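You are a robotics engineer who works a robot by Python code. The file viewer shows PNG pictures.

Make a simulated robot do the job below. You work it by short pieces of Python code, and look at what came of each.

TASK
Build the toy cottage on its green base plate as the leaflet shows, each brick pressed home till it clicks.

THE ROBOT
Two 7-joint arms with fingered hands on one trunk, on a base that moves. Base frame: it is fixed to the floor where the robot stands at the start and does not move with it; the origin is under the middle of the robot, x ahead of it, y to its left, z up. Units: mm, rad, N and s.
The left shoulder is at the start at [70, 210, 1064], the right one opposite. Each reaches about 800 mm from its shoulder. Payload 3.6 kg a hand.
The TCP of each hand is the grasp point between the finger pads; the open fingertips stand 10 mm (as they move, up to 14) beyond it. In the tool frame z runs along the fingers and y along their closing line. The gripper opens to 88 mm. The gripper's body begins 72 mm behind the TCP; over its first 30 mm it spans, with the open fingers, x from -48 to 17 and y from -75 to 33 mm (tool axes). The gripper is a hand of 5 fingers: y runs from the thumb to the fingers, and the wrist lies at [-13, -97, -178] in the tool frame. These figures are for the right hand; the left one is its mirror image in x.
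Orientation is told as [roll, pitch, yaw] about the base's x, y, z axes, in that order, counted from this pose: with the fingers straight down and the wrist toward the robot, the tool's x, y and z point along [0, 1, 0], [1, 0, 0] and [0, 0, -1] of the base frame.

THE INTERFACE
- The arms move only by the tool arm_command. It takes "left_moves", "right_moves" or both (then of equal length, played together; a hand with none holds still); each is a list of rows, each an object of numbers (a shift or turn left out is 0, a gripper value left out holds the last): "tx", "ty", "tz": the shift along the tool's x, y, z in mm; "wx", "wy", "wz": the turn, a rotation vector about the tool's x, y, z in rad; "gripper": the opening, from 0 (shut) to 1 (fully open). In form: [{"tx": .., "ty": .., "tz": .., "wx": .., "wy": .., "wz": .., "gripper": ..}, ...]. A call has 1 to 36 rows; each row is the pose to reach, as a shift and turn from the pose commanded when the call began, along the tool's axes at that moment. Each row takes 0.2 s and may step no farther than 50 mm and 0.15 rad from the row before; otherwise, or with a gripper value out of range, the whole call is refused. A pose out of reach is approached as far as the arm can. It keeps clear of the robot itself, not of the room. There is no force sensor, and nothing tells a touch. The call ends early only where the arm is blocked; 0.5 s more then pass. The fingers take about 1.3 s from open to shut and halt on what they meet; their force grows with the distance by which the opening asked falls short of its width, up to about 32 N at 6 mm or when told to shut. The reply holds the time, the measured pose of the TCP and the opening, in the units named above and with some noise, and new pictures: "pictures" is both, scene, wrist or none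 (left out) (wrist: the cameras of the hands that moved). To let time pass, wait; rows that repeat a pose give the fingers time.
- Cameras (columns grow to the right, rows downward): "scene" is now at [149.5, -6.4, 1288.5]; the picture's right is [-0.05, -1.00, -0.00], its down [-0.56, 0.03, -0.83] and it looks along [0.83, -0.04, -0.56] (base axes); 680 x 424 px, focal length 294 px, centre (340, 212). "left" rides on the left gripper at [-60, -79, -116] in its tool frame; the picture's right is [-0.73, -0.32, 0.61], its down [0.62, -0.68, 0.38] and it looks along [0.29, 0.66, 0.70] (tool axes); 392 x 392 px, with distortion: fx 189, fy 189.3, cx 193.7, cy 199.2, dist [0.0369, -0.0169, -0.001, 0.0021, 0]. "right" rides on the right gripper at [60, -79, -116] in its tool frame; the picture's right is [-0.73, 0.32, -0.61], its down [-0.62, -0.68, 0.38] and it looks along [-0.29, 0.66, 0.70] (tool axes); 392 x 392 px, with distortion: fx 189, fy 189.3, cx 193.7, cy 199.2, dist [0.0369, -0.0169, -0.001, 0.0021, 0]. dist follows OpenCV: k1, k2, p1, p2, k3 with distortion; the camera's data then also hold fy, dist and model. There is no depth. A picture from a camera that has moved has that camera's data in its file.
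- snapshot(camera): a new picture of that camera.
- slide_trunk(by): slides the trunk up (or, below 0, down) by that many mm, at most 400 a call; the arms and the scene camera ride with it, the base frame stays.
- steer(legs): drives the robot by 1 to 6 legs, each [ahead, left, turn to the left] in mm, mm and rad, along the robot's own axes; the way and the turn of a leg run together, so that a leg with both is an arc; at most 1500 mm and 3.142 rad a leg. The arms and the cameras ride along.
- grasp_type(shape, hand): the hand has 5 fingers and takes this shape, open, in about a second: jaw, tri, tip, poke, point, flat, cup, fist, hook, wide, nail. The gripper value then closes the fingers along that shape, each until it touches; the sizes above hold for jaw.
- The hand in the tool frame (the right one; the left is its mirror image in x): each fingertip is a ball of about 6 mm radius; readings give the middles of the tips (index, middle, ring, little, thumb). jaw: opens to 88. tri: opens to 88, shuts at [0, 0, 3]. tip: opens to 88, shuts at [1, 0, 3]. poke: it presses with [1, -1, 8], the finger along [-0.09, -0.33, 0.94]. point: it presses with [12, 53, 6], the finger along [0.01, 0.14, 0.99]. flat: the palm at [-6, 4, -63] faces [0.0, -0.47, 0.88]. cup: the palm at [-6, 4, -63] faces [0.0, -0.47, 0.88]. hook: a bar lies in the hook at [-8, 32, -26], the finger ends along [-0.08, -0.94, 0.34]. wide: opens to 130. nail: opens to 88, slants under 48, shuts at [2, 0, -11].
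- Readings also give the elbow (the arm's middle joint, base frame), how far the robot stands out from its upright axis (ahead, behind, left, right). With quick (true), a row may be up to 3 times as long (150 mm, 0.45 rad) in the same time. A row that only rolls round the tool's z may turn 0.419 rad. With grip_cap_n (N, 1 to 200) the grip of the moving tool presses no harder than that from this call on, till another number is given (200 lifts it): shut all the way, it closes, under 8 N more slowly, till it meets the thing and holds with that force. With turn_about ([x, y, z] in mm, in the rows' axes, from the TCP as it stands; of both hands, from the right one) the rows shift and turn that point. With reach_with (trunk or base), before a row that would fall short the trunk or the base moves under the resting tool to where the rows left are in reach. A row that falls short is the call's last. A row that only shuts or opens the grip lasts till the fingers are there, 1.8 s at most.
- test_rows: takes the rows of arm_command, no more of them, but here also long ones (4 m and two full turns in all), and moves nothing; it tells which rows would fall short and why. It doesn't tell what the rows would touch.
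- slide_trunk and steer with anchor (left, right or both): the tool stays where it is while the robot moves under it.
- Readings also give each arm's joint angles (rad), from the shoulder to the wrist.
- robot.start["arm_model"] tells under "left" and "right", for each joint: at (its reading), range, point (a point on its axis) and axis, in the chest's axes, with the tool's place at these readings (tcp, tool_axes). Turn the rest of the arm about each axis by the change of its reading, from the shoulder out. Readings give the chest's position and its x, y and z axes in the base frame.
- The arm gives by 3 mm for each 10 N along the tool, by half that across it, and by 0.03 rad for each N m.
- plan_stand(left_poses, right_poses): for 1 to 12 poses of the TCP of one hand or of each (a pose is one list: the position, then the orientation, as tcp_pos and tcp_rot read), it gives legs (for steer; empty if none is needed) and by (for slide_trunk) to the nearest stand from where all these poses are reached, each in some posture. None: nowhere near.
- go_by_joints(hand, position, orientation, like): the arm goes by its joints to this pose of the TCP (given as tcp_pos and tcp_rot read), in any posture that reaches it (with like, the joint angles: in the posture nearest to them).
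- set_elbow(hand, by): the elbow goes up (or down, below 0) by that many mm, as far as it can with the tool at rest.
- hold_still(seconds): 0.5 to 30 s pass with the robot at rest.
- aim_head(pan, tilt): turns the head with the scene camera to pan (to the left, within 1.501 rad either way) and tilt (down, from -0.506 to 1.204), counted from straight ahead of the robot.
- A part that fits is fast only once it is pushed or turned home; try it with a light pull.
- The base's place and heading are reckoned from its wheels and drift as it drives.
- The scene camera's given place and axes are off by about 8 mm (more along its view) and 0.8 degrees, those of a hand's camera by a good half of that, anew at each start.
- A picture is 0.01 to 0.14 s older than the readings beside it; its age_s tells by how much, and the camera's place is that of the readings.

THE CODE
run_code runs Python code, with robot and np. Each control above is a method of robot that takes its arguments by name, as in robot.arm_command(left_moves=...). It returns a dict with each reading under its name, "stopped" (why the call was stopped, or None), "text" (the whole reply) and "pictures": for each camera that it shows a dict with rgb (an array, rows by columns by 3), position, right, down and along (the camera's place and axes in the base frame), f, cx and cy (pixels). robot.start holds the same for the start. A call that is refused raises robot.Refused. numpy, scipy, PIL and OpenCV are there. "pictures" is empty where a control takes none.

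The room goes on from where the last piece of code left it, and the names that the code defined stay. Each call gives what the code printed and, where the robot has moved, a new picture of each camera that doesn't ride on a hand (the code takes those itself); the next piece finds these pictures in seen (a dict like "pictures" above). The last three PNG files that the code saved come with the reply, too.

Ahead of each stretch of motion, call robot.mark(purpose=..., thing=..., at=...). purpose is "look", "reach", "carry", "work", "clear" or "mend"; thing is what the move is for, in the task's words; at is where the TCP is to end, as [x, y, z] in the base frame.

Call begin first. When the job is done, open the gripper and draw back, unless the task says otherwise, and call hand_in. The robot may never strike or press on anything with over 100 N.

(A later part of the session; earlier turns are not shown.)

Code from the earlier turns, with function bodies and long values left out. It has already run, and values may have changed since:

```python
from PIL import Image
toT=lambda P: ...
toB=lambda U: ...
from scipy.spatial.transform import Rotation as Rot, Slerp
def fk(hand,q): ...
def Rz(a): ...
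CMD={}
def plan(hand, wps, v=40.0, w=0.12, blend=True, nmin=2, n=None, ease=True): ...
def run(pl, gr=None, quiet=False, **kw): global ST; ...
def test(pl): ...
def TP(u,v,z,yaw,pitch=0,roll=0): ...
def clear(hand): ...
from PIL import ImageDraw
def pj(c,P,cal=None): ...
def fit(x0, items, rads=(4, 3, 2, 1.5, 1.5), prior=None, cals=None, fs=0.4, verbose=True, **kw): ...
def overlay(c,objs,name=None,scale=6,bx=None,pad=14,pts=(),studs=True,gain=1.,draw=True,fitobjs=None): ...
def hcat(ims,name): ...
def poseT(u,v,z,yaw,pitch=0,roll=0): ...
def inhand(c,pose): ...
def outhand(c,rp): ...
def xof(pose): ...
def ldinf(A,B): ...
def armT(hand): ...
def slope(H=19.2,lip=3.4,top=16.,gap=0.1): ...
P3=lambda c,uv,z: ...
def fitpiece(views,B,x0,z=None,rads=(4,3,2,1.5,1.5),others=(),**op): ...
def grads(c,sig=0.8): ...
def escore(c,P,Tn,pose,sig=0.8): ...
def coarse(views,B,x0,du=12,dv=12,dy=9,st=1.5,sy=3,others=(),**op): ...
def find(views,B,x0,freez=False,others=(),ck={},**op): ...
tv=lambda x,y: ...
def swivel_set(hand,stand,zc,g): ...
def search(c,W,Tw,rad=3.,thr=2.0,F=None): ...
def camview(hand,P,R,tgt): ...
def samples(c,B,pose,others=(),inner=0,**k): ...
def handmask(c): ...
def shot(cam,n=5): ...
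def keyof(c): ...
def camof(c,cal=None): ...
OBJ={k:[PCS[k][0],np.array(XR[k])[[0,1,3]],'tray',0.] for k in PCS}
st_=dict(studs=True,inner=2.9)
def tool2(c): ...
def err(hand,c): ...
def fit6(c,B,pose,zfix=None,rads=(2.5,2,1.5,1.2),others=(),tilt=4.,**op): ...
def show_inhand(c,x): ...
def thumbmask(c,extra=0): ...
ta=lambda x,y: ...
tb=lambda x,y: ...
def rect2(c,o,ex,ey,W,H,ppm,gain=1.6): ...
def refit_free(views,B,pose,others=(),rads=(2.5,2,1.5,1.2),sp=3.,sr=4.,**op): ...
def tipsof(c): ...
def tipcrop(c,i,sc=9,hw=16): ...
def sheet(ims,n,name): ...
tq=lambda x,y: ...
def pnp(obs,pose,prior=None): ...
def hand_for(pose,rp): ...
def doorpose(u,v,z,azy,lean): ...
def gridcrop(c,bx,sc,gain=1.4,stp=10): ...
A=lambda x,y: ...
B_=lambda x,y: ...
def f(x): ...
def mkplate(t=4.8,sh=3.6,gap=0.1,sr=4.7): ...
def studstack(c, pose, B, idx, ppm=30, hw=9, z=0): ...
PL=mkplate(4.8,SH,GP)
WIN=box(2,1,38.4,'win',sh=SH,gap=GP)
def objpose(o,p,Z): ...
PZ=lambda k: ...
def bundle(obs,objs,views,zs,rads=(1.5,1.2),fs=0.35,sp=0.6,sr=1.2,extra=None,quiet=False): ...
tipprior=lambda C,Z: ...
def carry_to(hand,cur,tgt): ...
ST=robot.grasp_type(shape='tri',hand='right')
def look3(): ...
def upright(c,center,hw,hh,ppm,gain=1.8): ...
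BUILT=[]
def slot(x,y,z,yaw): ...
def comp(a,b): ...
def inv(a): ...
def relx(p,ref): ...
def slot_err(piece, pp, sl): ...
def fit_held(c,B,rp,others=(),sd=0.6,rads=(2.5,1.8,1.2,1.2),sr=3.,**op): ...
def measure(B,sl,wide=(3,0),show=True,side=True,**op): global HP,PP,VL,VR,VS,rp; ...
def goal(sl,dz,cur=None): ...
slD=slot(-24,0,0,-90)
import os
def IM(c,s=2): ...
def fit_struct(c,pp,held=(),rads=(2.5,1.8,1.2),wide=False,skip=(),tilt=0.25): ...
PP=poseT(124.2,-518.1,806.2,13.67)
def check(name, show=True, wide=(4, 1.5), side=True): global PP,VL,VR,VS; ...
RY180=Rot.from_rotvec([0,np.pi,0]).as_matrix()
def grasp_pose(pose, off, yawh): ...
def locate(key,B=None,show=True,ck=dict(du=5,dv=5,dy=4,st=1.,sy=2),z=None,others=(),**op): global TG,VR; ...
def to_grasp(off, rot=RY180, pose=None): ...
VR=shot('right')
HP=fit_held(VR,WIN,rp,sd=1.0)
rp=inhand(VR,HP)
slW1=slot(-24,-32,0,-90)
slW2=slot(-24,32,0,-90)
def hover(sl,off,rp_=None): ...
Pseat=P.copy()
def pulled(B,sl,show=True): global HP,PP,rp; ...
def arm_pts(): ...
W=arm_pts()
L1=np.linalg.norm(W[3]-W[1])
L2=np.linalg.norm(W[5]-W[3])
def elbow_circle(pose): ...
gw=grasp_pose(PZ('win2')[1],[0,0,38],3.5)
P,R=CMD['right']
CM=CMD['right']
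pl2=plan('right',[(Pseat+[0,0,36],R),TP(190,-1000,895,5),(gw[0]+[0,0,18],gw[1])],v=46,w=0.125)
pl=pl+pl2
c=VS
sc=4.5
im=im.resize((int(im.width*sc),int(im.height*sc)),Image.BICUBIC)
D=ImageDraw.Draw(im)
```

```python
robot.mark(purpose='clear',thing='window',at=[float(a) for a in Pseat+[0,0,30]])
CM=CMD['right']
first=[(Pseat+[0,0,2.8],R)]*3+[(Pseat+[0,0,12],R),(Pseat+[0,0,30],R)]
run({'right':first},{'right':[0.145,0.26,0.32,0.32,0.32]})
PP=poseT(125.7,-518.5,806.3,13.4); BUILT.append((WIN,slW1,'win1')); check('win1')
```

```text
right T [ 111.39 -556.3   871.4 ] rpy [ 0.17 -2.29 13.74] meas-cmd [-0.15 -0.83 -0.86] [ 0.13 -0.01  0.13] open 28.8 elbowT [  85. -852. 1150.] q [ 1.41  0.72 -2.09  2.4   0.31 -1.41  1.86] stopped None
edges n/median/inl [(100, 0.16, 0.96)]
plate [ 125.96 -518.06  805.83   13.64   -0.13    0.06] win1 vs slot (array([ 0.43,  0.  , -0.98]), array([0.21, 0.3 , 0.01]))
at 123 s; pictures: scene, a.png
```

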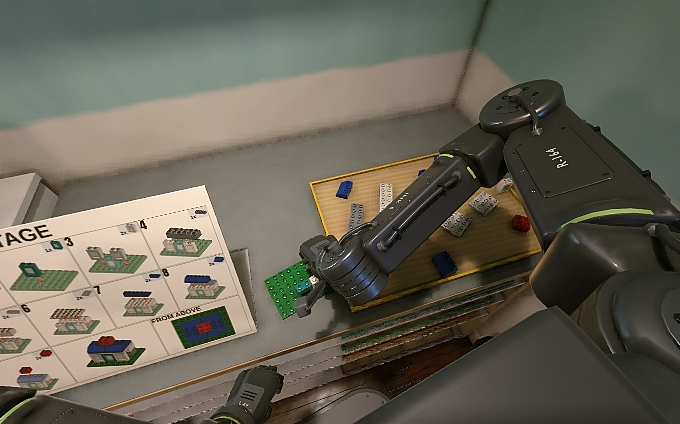

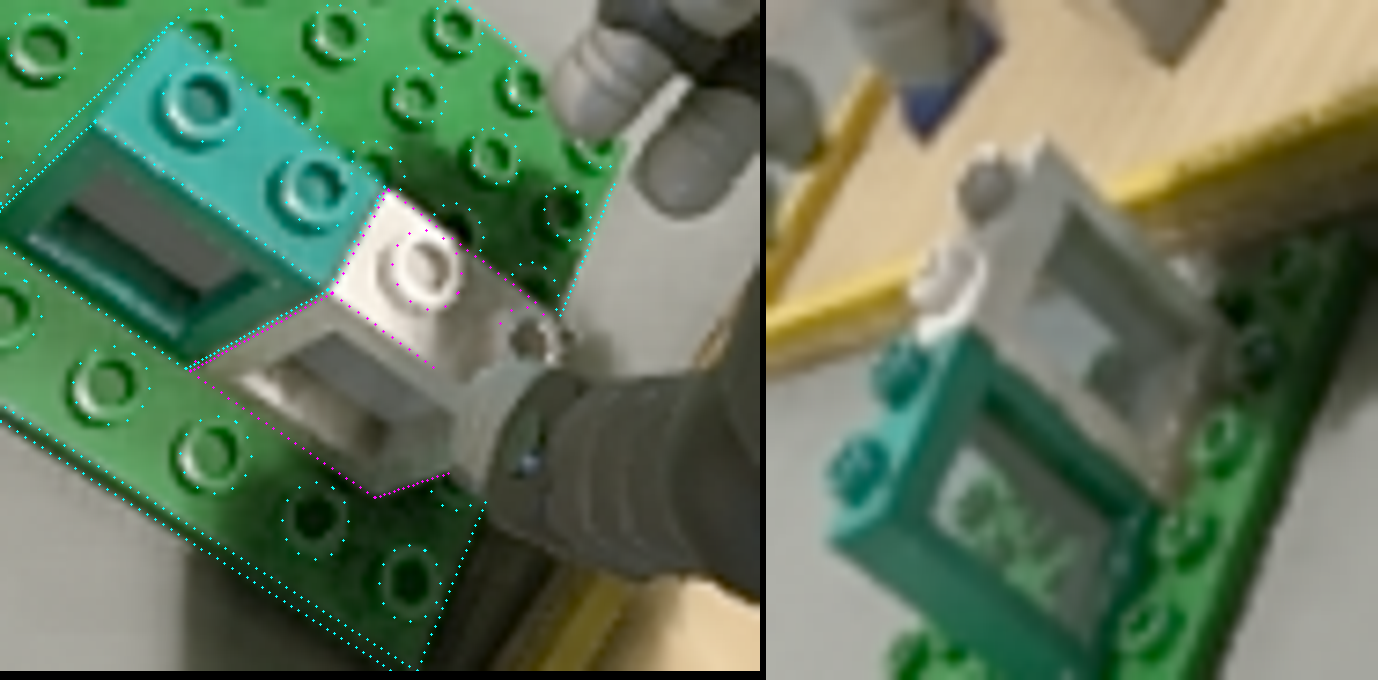

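```python
def zfit(name,c=None,pp=None,tilt=False,**op):
    c=c or VR; pp=pp or PP; i=[b[2] for b in BUILT].index(name); B,sl,_=BUILT[i]
    oth=[(b,comp(pp,s_)) for b,s_,n_ in BUILT if n_!=name]; p0=comp(pp,sl)
    mk=lambda x:(p0[0]+pp[1][:,2]*x[0],Rot.from_rotvec(pp[1]@[x[1],x[2],0],degrees=True).as_matrix()@p0[1])
    o=dict(st_); o.update(op)
    x=fit(np.zeros(3),lambda x:[(c,B,mk(x),oth,o)],rads=(2.5,1.8,1.2,1.2),prior=lambda x:0.35*x/np.array([5,2 if tilt else .02,2 if tilt else .02]),verbose=False)
    print(name,'dz, tilt x, tilt y',x,'sd',fit.sd); return x
bb=BUILT[:]; BUILT[:]=[]; pp=fit_struct(VR,PP,[(b,comp(PP,s_)) for b,s_,_ in bb]); BUILT[:]=bb; print(xof(pp))
for n_ in ['door','win1']:
    zfit(n_,pp=pp); zfit(n_,pp=pp,studs=False,inner=0)
o=[(WIN,comp(PP,slD)),(WIN,comp(PP,slW1))]
hcat([overlay(VR,o,None,800,gain=1.3,pad=5,draw=False),overlay(VL,o,None,800,gain=1.6,pad=5,draw=False)],'a.png')
```

```text
[ 125.99 -518.04  805.8    13.63   -0.1     0.02]
door dz, tilt x, tilt y [-0.18  0.01 -0.  ] sd [0.09 0.02 0.02]
door dz, tilt x, tilt y [-0.38  0.01 -0.  ] sd [0.1  0.02 0.02]
win1 dz, tilt x, tilt y [-0.07 -0.01  0.  ] sd [0.1  0.02 0.02]
win1 dz, tilt x, tilt y [-0.25 -0.    0.  ] sd [0.12 0.02 0.02]
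at 123 s; pictures: a.png
```

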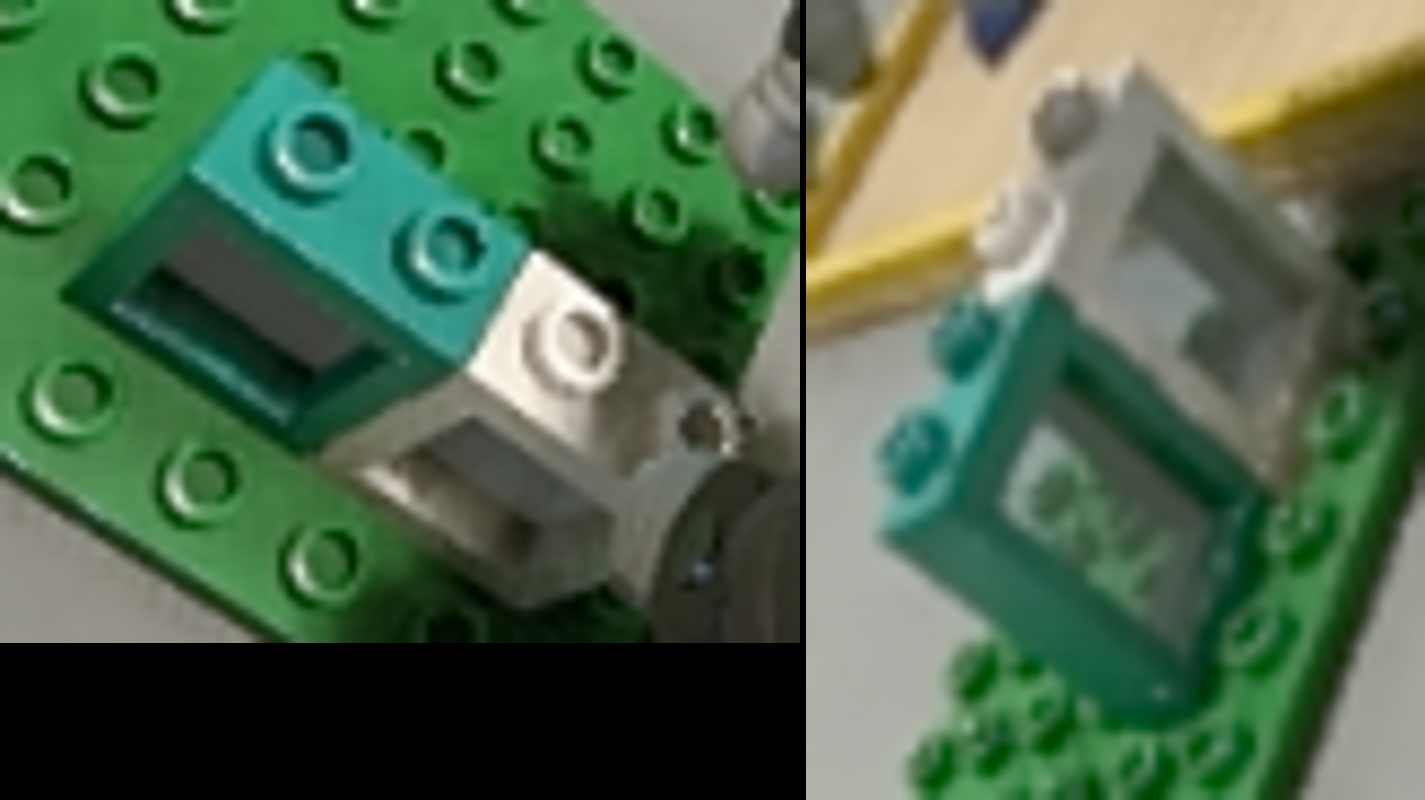

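```python
pl=plan('right',[TP(120,-600,888,12),TP(195,-1020,890,4),(gw[0]+[0,0,17],gw[1])],v=46,w=0.125); print(len(pl))
robot.mark(purpose='reach',thing='window',at=[float(a) for a in gw[0]])
run({'right':pl},{'right':0.32}); clear('right')
xw=locate('win2',ck=dict(du=8,dv=8,dy=6,st=1.,sy=2))
```

```text
13
right T [  208.86 -1079.76   859.9 ] rpy [ 0.06 -0.11  3.54] meas-cmd [-1.58 -0.12 -1.16] [ 0.06 -0.11  0.04] open 28.8 elbowT [ -125. -1010.  1186.] q [ 1.49  1.61 -2.07  1.29  2.2  -0.43 -0.65] stopped None
fk err [-1.02 -0.67  0.39] elbow [ -126. -1011.  1186.] wrist [  111. -1098.  1038.] forearm-leaflet 665 upper 495
edges n/median/inl [(131, 0.12, 0.89)]
win2 found [  210.24 -1079.92   804.37   -87.29] sd [0.24 0.14 0.41 0.25] arm [-1.13 -0.38 -1.63]
in tool [ 0.15  0.39 54.6 ] rot [ 179.26    0.18 -179.9 ]
at 126 s; pictures: scene, a.png
```

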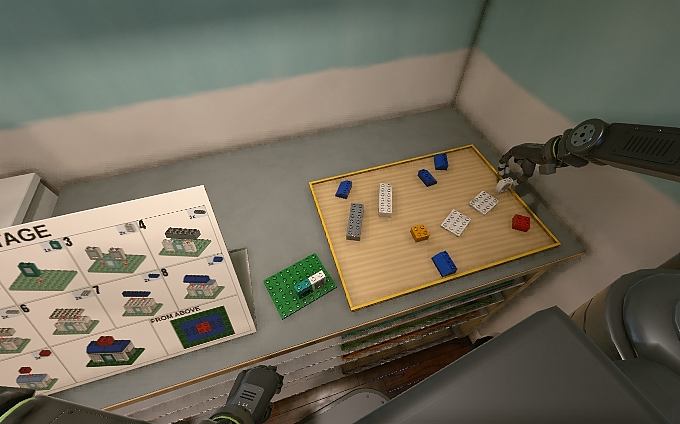

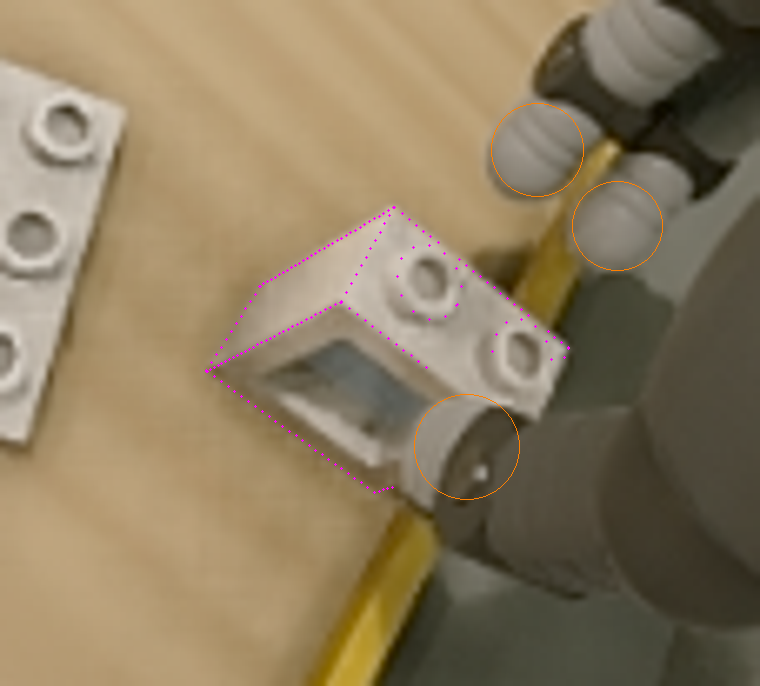

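```python
OBJ['win2'][1][:]=xw[[0,1,3]]
g=to_grasp([0,0.3,39.0]); print(toT(g[0]),toT(CMD['right'][0]))
run({'right':plan('right',[g],n=3)},{'right':[0.32,0.30,0.28]})
xw=locate('win2',ck=dict(du=2,dv=2,dy=0,st=1,sy=2))
```

```text
[  210.62 -1079.29   845.46] [  210.44 -1079.63   861.06]
right T [  209.98 -1079.17   844.4 ] rpy [-0.34  0.11  3.03] meas-cmd [-0.64  0.12 -1.06] [-0.16  0.    0.26] open 25.9 elbowT [ -118. -1009.  1186.] q [ 1.46  1.58 -2.1   1.28  2.25 -0.38 -0.68] stopped None
edges n/median/inl [(116, 0.13, 0.91)]
win2 found [  208.36 -1078.74   805.26   -87.29] sd [0.26 0.14 0.37 0.28] arm [-1.07  0.61 -1.1 ]
in tool [-0.3  -0.67 39.06] rot [179.73  -0.3  179.84]
at 128 s; pictures: scene, a.png
```

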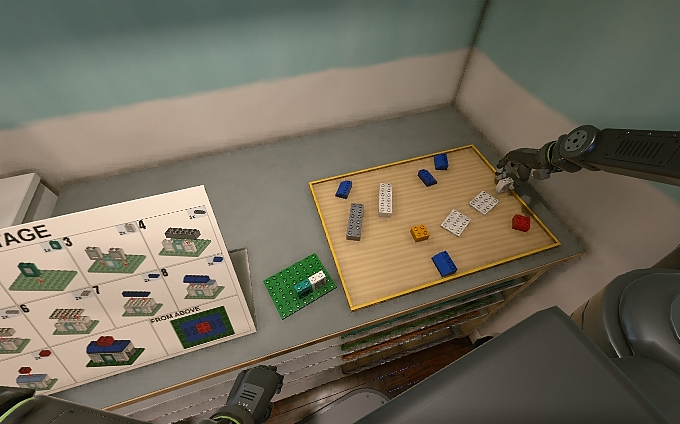

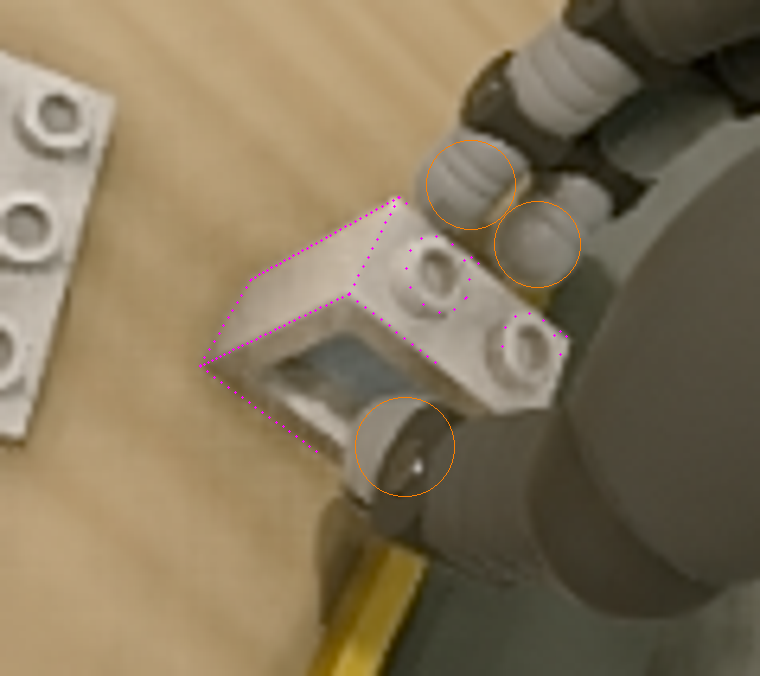

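```python
g=to_grasp([0.0,-0.3,38.2],rot=inhand(VR,TG)[1])
run({'right':[g]*4},{'right':[0.24,0.20,0.17,0.145]},grip_cap_n=8)
def held_now(B,rp0,sd=1.0,show=True,**op):
    global VR,rp,HP
    VR=shot('right'); VR['m2']=thumbmask(VR,1)
    HP=fit_held(VR,B,rp0,sd=sd,**op); rp=inhand(VR,HP); w=Rot.from_matrix(rp[1]@rp0[1].T).as_rotvec(degrees=True); print('in hand',rp[0],w,'world',xof(HP))
    if show: overlay(VR,[(B,HP)],'b.png',600,gain=1.5,pad=30,pts=tipsof(VR))
    return np.linalg.norm(rp[0]-rp0[0]),np.linalg.norm(w)
d,w=held_now(WIN,(np.array([0,-0.3,38.0]),RY180))
if d<2.5 and w<4:
    gh=hover(slW2,[0,3,10.5]); g0=hover(slW2,[0,8,52]); print(toT(gh[0]),toT(g0[0]))
    P,R=CMD['right']
    pl=plan('right',[(P+[0,0,22],R),TP(195,-1020,890,4),TP(112,-600,906,12),(g0[0]+[0,0,6],g0[1]),hover(slW2,[0,7,36]),gh],v=42,w=0.12); print(len(pl))
    for p_,R_ in pl[-9:]: print(comp(inv(PP),(p_+R_@rp[0],R_))[0].round(1))
    r_=test({'right':pl})
```

```text
right T [  211.67 -1079.     844.4 ] rpy [-0.34  0.11  3.03] meas-cmd [ 1.41  0.62 -0.2 ] [-0.16  0.    0.26] open 14.7 elbowT [ -117. -1007.  1183.] q [ 1.46  1.58 -2.1   1.27  2.27 -0.38 -0.69] stopped None
edges n/median/inl [(124, 0.13, 0.92)]
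in-hand change [-0.38 -0.    0.51] [ 1.43 -0.41 -1.7 ]
in hand [-0.52 -0.78 38.5 ] [ 1.43 -0.41 -1.7 ] world [  209.94 -1080.82   805.79   -85.28    -0.75    -1.46]
[  94.07 -489.6   854.82] [  92.8  -484.8   896.33]
18
[ -39.3 -210.3   57. ]
[ -37.6 -170.3   58.4]
[ -35.8 -130.3   59.9]
[-34.  -90.3  61. ]
[-31.3 -50.3  60.8]
[-28.1 -10.3  59.6]
[-25.3  23.   52.1]
[-24.   37.6  28.3]
[-24.   35.   10.5]
every row is in reach
right fingertips at the last pose, as now bent (base frame): [[768.0, -422.0, 850.0], [780.0, -430.0, 850.0], [780.0, -454.0, 904.0], [788.0, -460.0, 909.0], [760.0, -446.0, 851.0]]
at 130 s; pictures: scene, b.png
```

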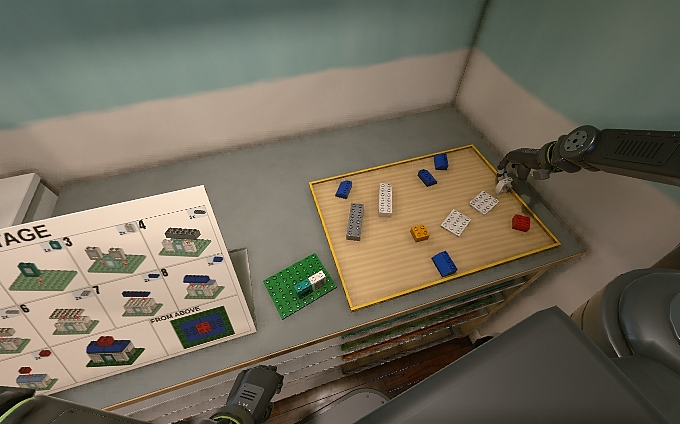

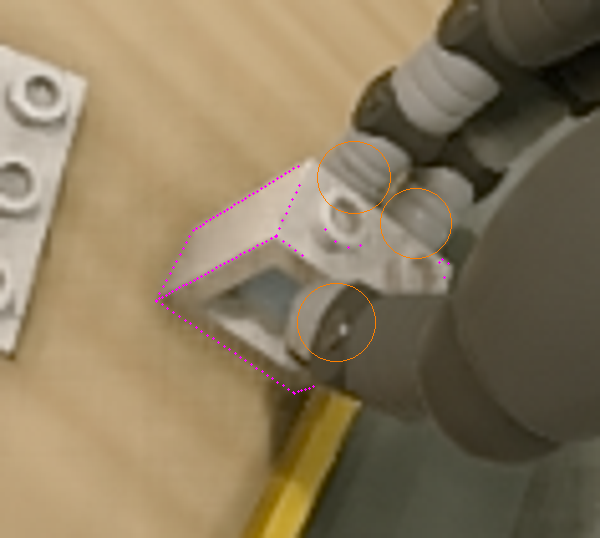

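```python
tail=[hover(slW2,o) for o in ([0,-12,58],[0,5,53],[0,7,40],[0,5,22],[0,3,10.5])]
pl=plan('right',[(P+[0,0,22],R),TP(195,-1020,890,4),hover(slW2,[-4,-45,60])],v=42,w=0.12,ease=False)+tail
for p_,R_ in pl[:3]+pl[-8:]: print(comp(inv(PP),(p_+R_@rp[0],R_))[0].round(1))
pl=[(P+[0,0,8],R)]+pl
r_=test({'right':pl})
if 'every row is in reach' in r_['text']:
    robot.mark(purpose='carry',thing='window',at=[float(a) for a in hover(slW2,[0,0,0])[0]])
    run({'right':pl}); measure(WIN,slW2)
```

```text
[ -51.6 -544.6   27.6]
[ -51.4 -508.5   41.7]
[ -50.2 -468.    47.3]
[-32.  -95.7  57.7]
[-30.  -54.4  58.8]
[-28. -13.  60.]
[-24.  20.  58.]
[-24.  37.  53.]
[-24.  39.  40.]
[-24.  37.  22.]
[-24.   35.   10.5]
every row is in reach
right fingertips at the last pose, as now bent (base frame): [[768.0, -422.0, 850.0], [780.0, -430.0, 850.0], [780.0, -454.0, 904.0], [788.0, -460.0, 909.0], [760.0, -446.0, 851.0]]
right T [  93.7  -489.31  854.  ] rpy [ 0.63 -1.32 12.19] meas-cmd [-0.37  0.29 -0.82] [0.08 0.26 0.27] open 13.4 elbowT [ 130. -714. 1213.] q [ 1.65  0.22 -2.35  2.26  0.49 -1.36  2.34] stopped None
edges n/median/inl [(128, 0.11, 0.91)]
in-hand change [ 0.46 -0.23  0.63] [-0.35 -1.23  0.42]
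plate [ 124.64 -518.85  806.34   13.8     0.45    0.22] | arm [-0.7   0.03 -0.82]
PIECE-SLOT shift [0.16 3.65 8.2 ] turn [-1.33 -0.67 -0.36]
at 135 s; pictures: scene, a.png
```

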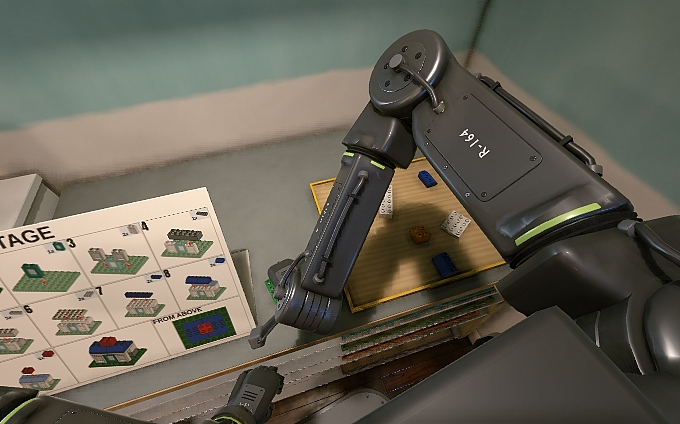

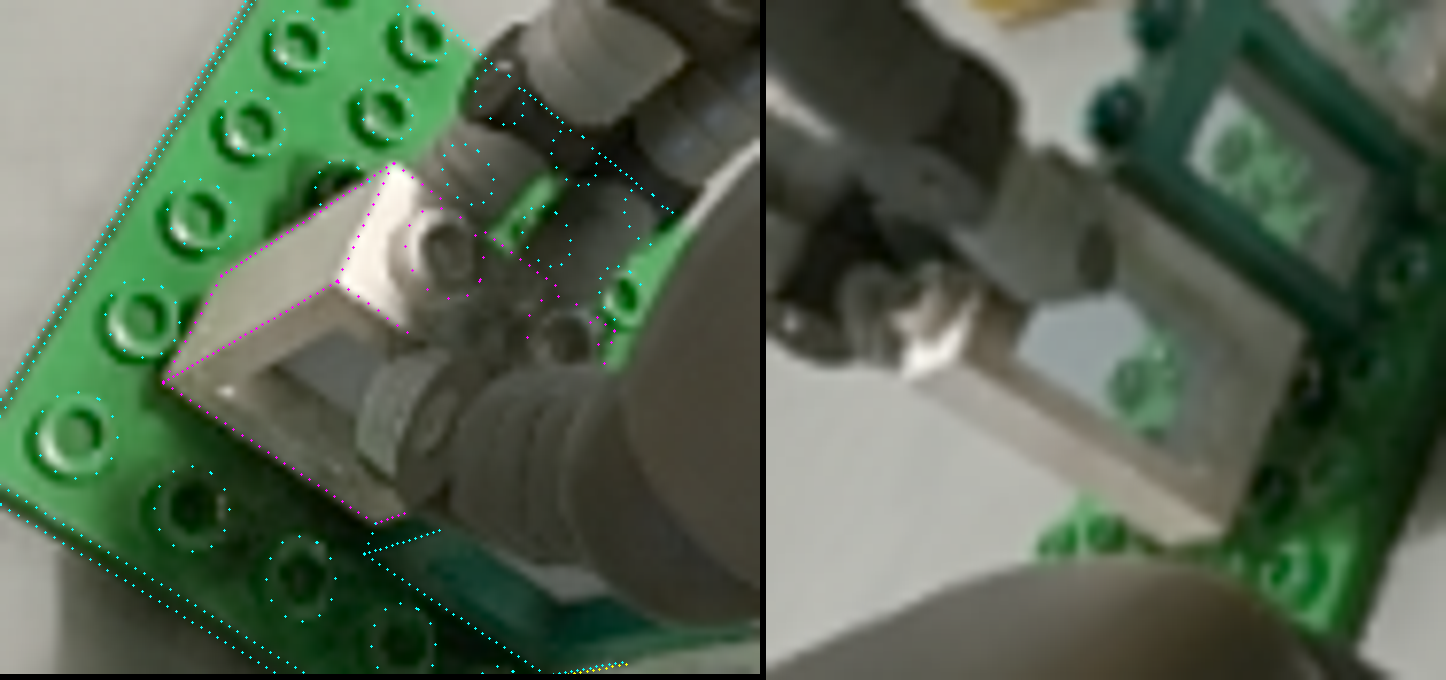

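```python
g=goal(slW2,6.0)
run({'right':plan('right',[g],n=2)}); measure(WIN,slW2)
```

```text
right T [  95.57 -494.86  851.9 ] rpy [ 1.55 -0.74 12.19] meas-cmd [ 0.14 -0.9  -0.69] [-0.28  0.04 -0.06] open 13.4 elbowT [ 127. -720. 1209.] q [ 1.65  0.25 -2.37  2.27  0.47 -1.33  2.34] stopped None
edges n/median/inl [(129, 0.13, 0.91)]
in-hand change [ 0.61  0.13 -0.38] [0.86 0.91 0.44]
plate [ 124.79 -518.39  806.62   13.8     0.58    0.32] | arm [-0.24 -0.7  -1.04]
PIECE-SLOT shift [ 0.   -0.09  5.41] turn [ 0.5   0.61 -0.76]
at 136 s; pictures: scene, a.png
```

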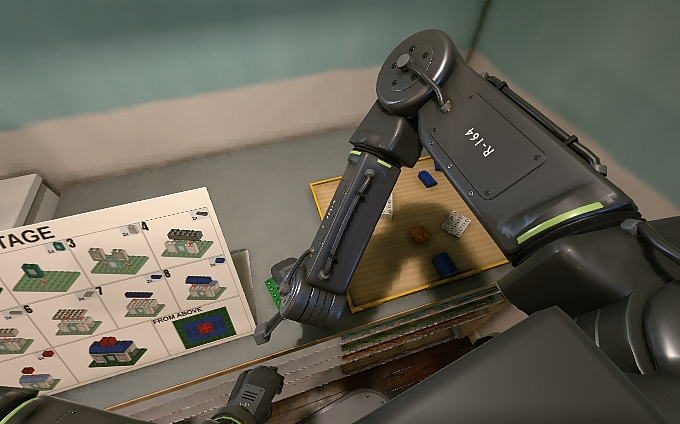

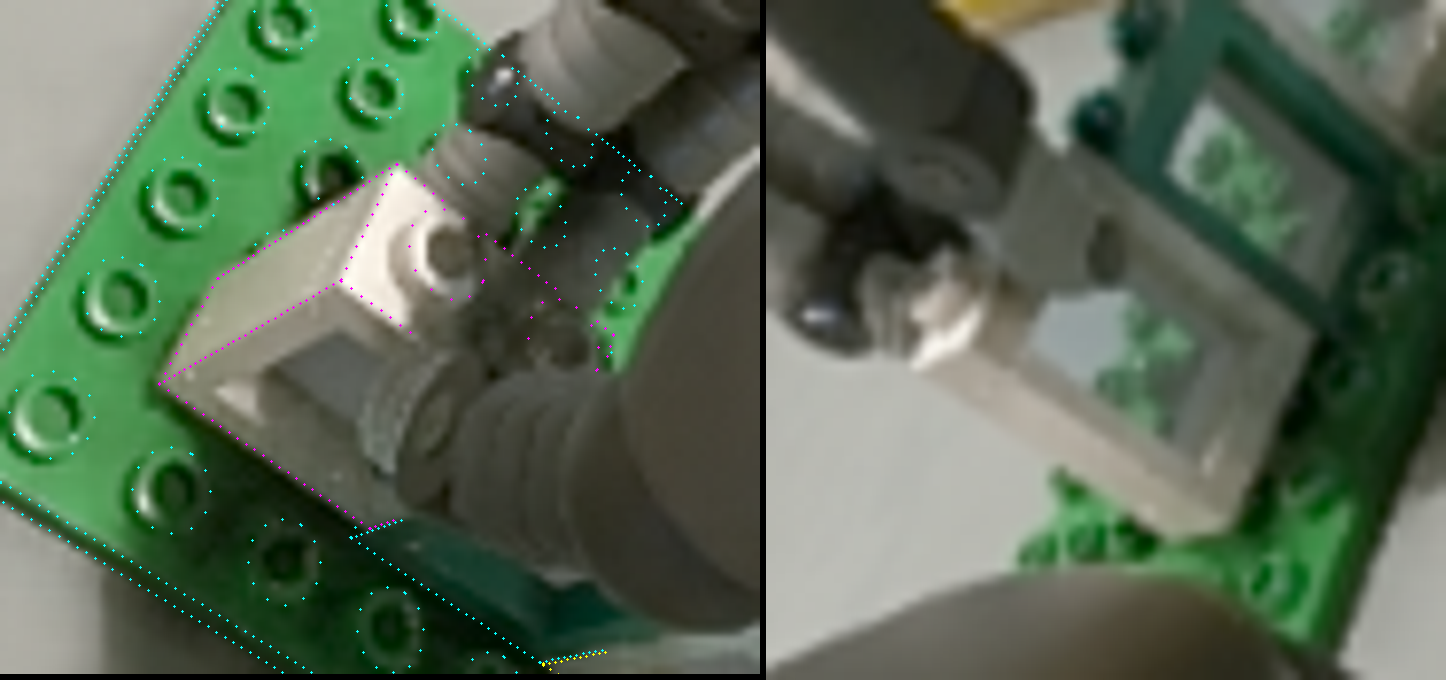

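```python
P,R=CMD['right']; R2=Rz(np.radians(0.5))@R
g=(P+[0,0,-8.8],R2)
robot.mark(purpose='work',thing='window',at=[float(a) for a in g[0]])
run({'right':[(P+[0,0,-2.2],R2),(P+[0,0,-5.6],R2),g]}); measure(WIN,slW2)
BUILT.append((WIN,slW2,'win2')); zfit('win2',mask=VR['m2'],tilt=True); BUILT.pop();
```

```text
right T [  95.4  -493.16  842.7 ] rpy [ 1.6  -0.86 12.59] meas-cmd [-0.03  0.8  -1.09] [-0.2  -0.06 -0.16] open 13.5 elbowT [ 130. -720. 1203.] q [ 1.63  0.25 -2.37  2.25  0.45 -1.32  2.33] stopped None
edges n/median/inl [(128, 0.16, 0.91)]
in-hand change [-1.21  0.11 -0.96] [-1.09 -2.71 -0.33]
plate [ 125.17 -517.93  807.05   13.85    0.54    0.45] | arm [-0.13  1.01 -0.39]
PIECE-SLOT shift [ 0.83 -1.04 -1.21] turn [-2.37 -0.4  -0.07]
win2 dz, tilt x, tilt y [ 0.6  -1.82 -1.2 ] sd [0.2  0.14 0.22]
at 137 s; pictures: scene, a.png
```

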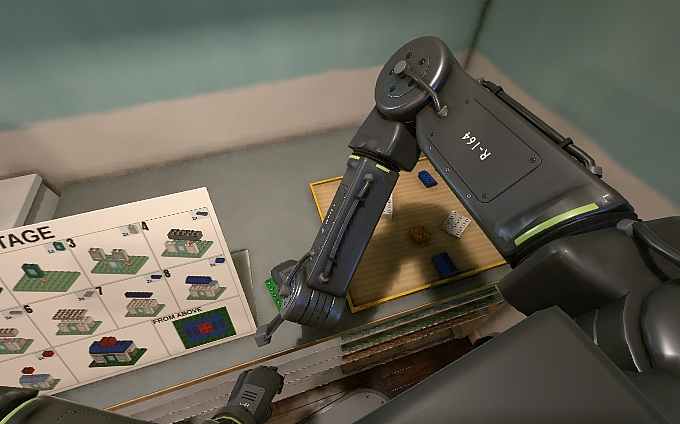

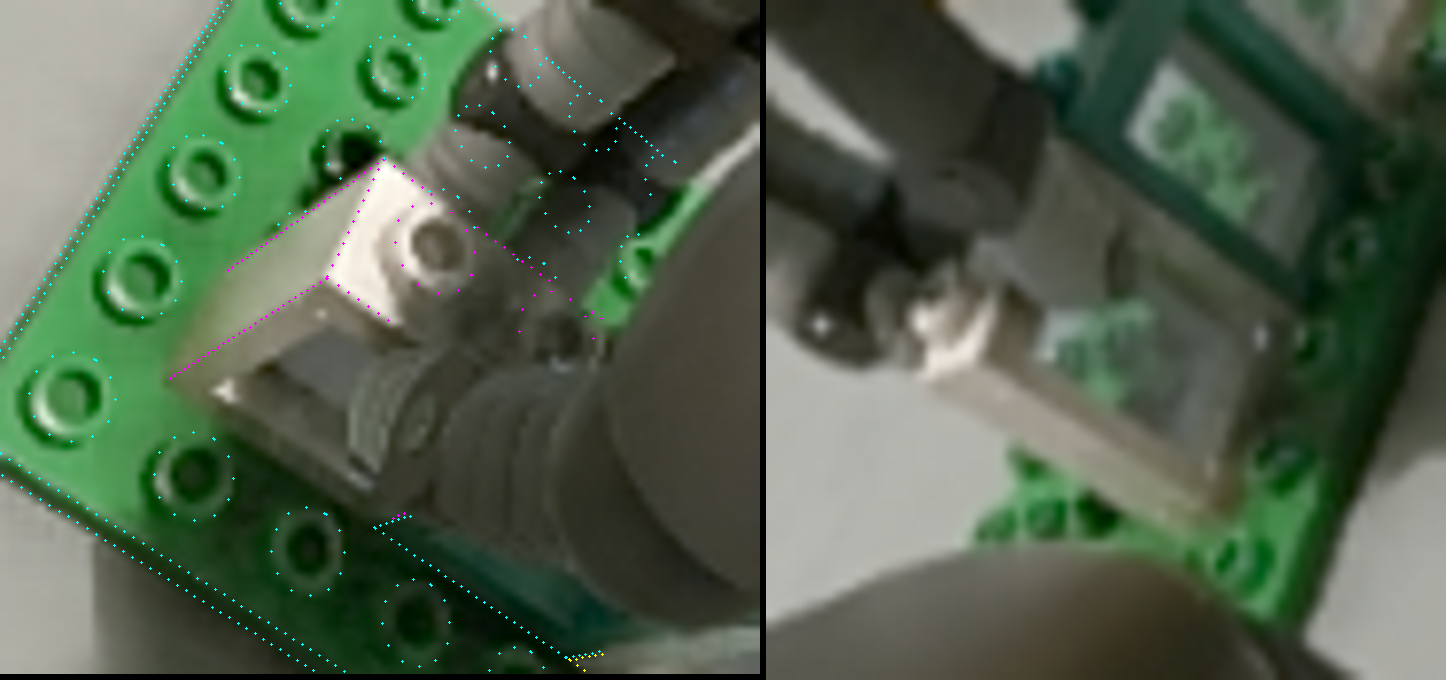

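```python
P,R=CMD['right']; ex,ey=PP[1][:,0],PP[1][:,1]
g=(P+0.7*ex-1.3*ey+[0,0,-3.8],R)
run({'right':[(P+0.7*ex-1.3*ey+[0,0,-1.2],R),g]}); measure(WIN,slW2)
BUILT.append((WIN,slW2,'win2')); zfit('win2',mask=VR['m2'],tilt=True); BUILT.pop();
```

```text
right T [  97.82 -494.25  841.7 ] rpy [ 1.66 -0.69 12.71] meas-cmd [1.4  0.81 1.73] [-0.18  0.12 -0.05] open 12.6 elbowT [ 132. -724. 1202.] q [ 1.62  0.25 -2.38  2.24  0.44 -1.32  2.33] stopped None
edges n/median/inl [(127, 0.17, 0.9)]
in-hand change [ 0.63  0.35 -0.94] [ 0.97  1.92 -0.53]
plate [ 125.52 -518.54  806.9    13.75    0.4     0.26] | arm [0.71 0.67 1.57]
PIECE-SLOT shift [ 1.47 -1.18 -2.67] turn [-0.24  0.59  0.66]
win2 dz, tilt x, tilt y [ 0.41 -0.12 -0.72] sd [0.19 0.14 0.21]
at 138 s; pictures: scene, a.png
```

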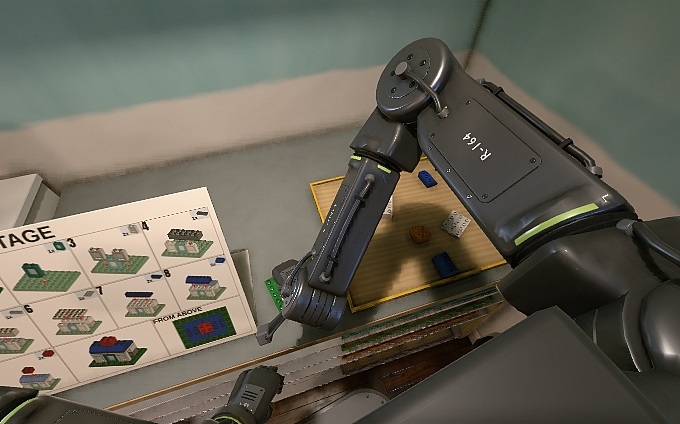

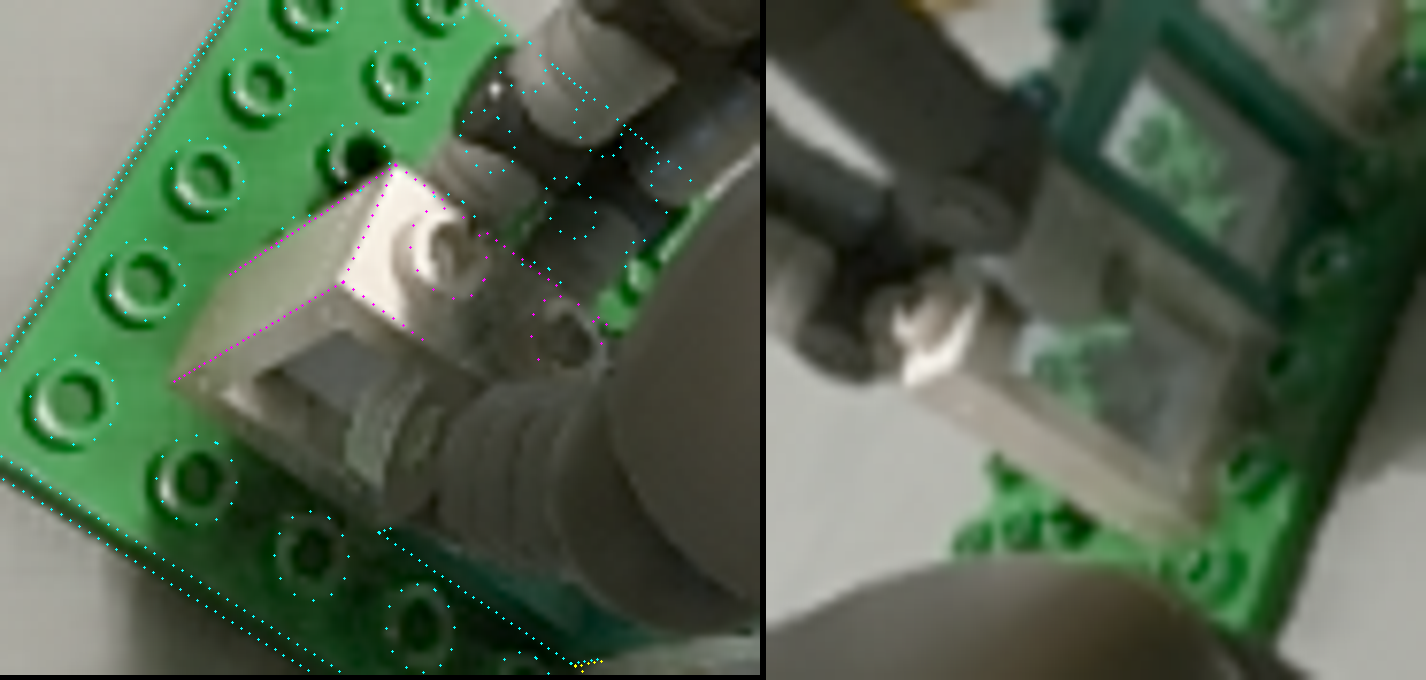

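```python
P,R=CMD['right']; Pseat=P.copy(); PP0=PP
BUILT.append((WIN,slW2,'win2')); zfit('win2',mask=VR['m2'])
run({'right':[(P+[0,0,-0.8],R),(P+[0,0,-0.8],R),(P+[0,0,3],R),(P+[0,0,6.0],R)]})
def lifted(name,show=True):
    global PP,VR,VS,VL
    VR,VS,VL=look3(); i=[b[2] for b in BUILT].index(name); B,sl,_=BUILT[i]
    pp=fit_struct(VR,PP,[(B,comp(PP,sl))],wide=(2,0),skip=(name,),tilt=3); pp=fit_struct(VR,pp,[(B,comp(pp,sl))],skip=(name,),tilt=3)
    print('plate',xof(pp),'was',xof(PP),'arm',err('right',VR)); zfit(name,pp=pp,mask=VR['m2']); zfit(name,pp=pp,mask=VR['m2'],tilt=True)
    if show:
        objs=[(B,comp(pp,sl)),(PL,pp)]+[(b,comp(pp,s_)) for b,s_,n_ in BUILT if n_!=name]; c=dict(VR); c['mask']=VR['m2']
        hcat([overlay(c,objs,None,760,gain=1.6,pad=20,fitobjs=objs[:1]),overlay(VL,objs,None,680,gain=1.6,pad=14,fitobjs=objs[:1],draw=False)],'a.png')
    return pp
lifted('win2');
```

```text
win2 dz, tilt x, tilt y [-0.05  0.   -0.01] sd [0.08 0.02 0.02]
right T [  97.69 -494.39  844.  ] rpy [ 1.49 -0.69 12.59] meas-cmd [ 1.26  0.66 -1.97] [-0.35  0.08 -0.16] open 12.8 elbowT [ 128. -724. 1206.] q [ 1.63  0.26 -2.37  2.25  0.45 -1.32  2.33] stopped None
plate [ 125.01 -517.98  808.16   12.97    4.43    3.89] was [ 125.52 -518.54  806.9    13.75    0.4     0.26] arm [ 0.85  0.15 -1.18]
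win2 dz, tilt x, tilt y [ 1.1  0.  -0. ] sd [0.08 0.02 0.02]
win2 dz, tilt x, tilt y [ 1.84 -0.22 -4.62] sd [0.16 0.13 0.2 ]
at 140 s; pictures: scene, a.png
```

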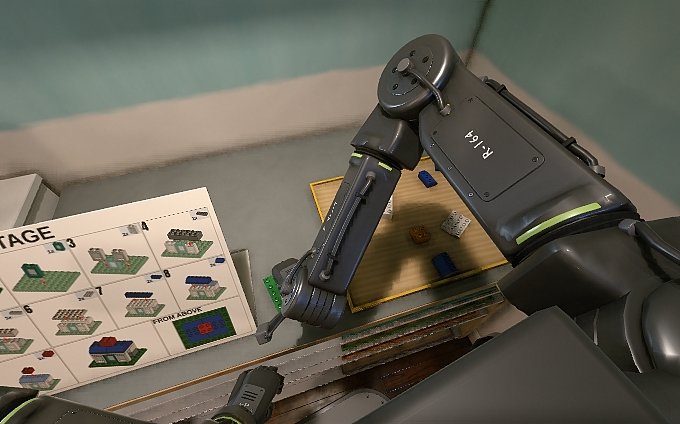

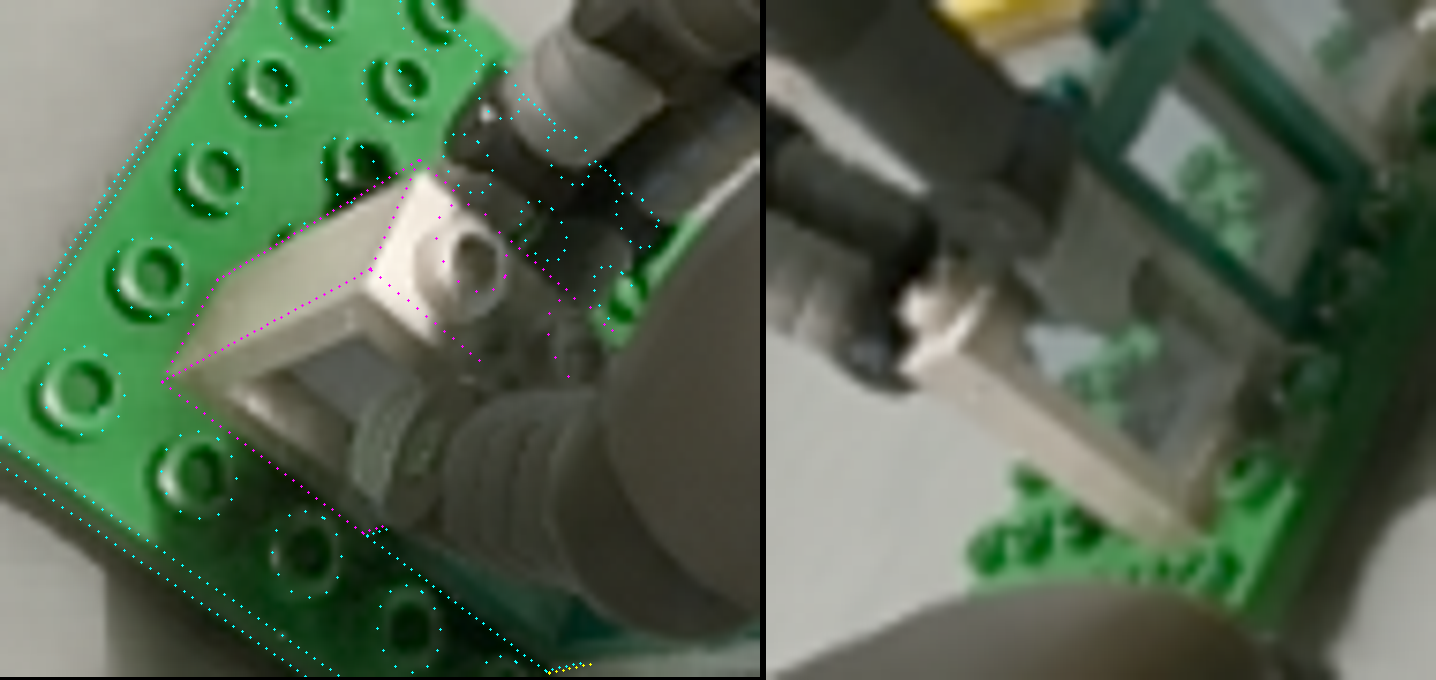

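```python
best=[]
for ty in (0,2,4,6,8):
  for tx in (0,3,6):
    piv=comp(PP,(np.array([48,-64,-4.8]),np.eye(3)))[0]; D=Rot.from_rotvec(PP[1]@[tx,ty,0],degrees=True).as_matrix()
    p0=(piv+D@(PP[0]-piv),D@PP[1])
    pp=fit_struct(VR,p0,wide=(4,0),tilt=4)
    P_,T_=samples(VR,PL,pp,[(b,comp(pp,s_)) for b,s_,_ in BUILT],**st_); best.append((escore(VR,P_,T_,pp)/len(P_),pp))
best.sort(key=lambda a:-a[0])
for s_,pp in best[:5]: print(round(s_,2),xof(pp))
pp=best[0][1]; zfit('win2',pp=pp,mask=VR['m2']); zfit('win2',pp=pp,mask=VR['m2'],tilt=True)
objs=[(WIN,comp(pp,slW2)),(PL,pp)]+[(b,comp(pp,s_)) for b,s_,n_ in BUILT if n_!='win2']; c=dict(VR); c['mask']=VR['m2']
hcat([overlay(c,objs,None,760,gain=1.6,pad=45,fitobjs=objs[:1],pts=tipsof(VR)),overlay(VL,objs,None,680,gain=1.6,pad=14,fitobjs=objs[1:2],draw=False)],'a.png'); print(np.array(VR['tips']))
```

```text
0.0 [ 125.22 -517.9   811.2    12.87    0.33    4.34]
0.0 [ 125.15 -517.86  811.31   12.91    0.45    4.32]
0.0 [ 122.09 -518.05  816.43   12.66    3.16    3.21]
0.0 [ 126.7  -517.62  810.32   13.7     0.05    3.96]
0.0 [ 125.54 -517.79  812.77   13.48    0.63    2.71]
win2 dz, tilt x, tilt y [-0.11 -0.01 -0.  ] sd [0.08 0.02 0.02]
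win2 dz, tilt x, tilt y [ 0.51 -0.58 -0.67] sd [0.18 0.14 0.2 ]
[[  8.2  10.9   2.6]
 [ -6.2  12.1   2.8]
 [-20.8  -5.8 -49.6]
 [-30.6  -5.8 -54.8]
 [ -0.1 -11.4   2.4]]
at 140 s; pictures: a.png
```

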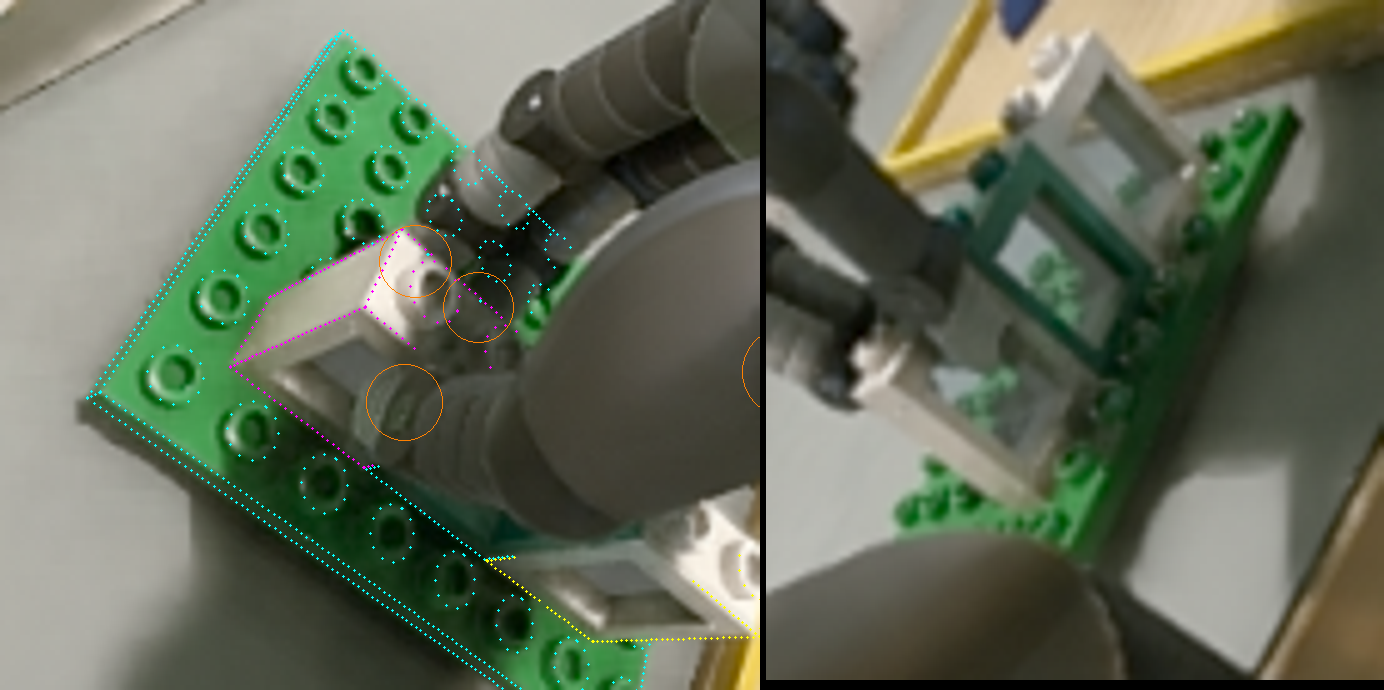

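```python
robot.mark(purpose='clear',thing='window',at=[float(a) for a in Pseat+[0,0,32]])
first=[(Pseat+[0,0,2.5],R),(Pseat+[0,0,-0.5],R),(Pseat+[0,0,-0.5],R),(Pseat+[0,0,-0.5],R),(Pseat+[0,0,12],R),(Pseat+[0,0,32],R)]
run({'right':first},{'right':[0.145,0.145,0.26,0.34,0.34,0.34]})
PP=poseT(125.2,-518,806.3,13.2); check('win2'); zfit('win2');
```

```text
right T [  96.81 -496.46  871.  ] rpy [ 1.43 -0.69 12.65] meas-cmd [ 0.38 -1.4  -0.97] [-0.4   0.07 -0.11] open 27.4 elbowT [ 126. -728. 1226.] q [ 1.72  0.27 -2.34  2.32  0.52 -1.33  2.32] stopped None
edges n/median/inl [(128, 0.15, 0.9)]
plate [ 125.44 -520.01  807.09   13.13    0.4     0.25] win2 vs slot (array([ 0.74, -0.89, -1.47]), array([-0.47, -0.1 ,  0.08]))
win2 dz, tilt x, tilt y [-0.11  0.01 -0.01] sd [0.11 0.02 0.02]
at 143 s; pictures: scene, a.png
```

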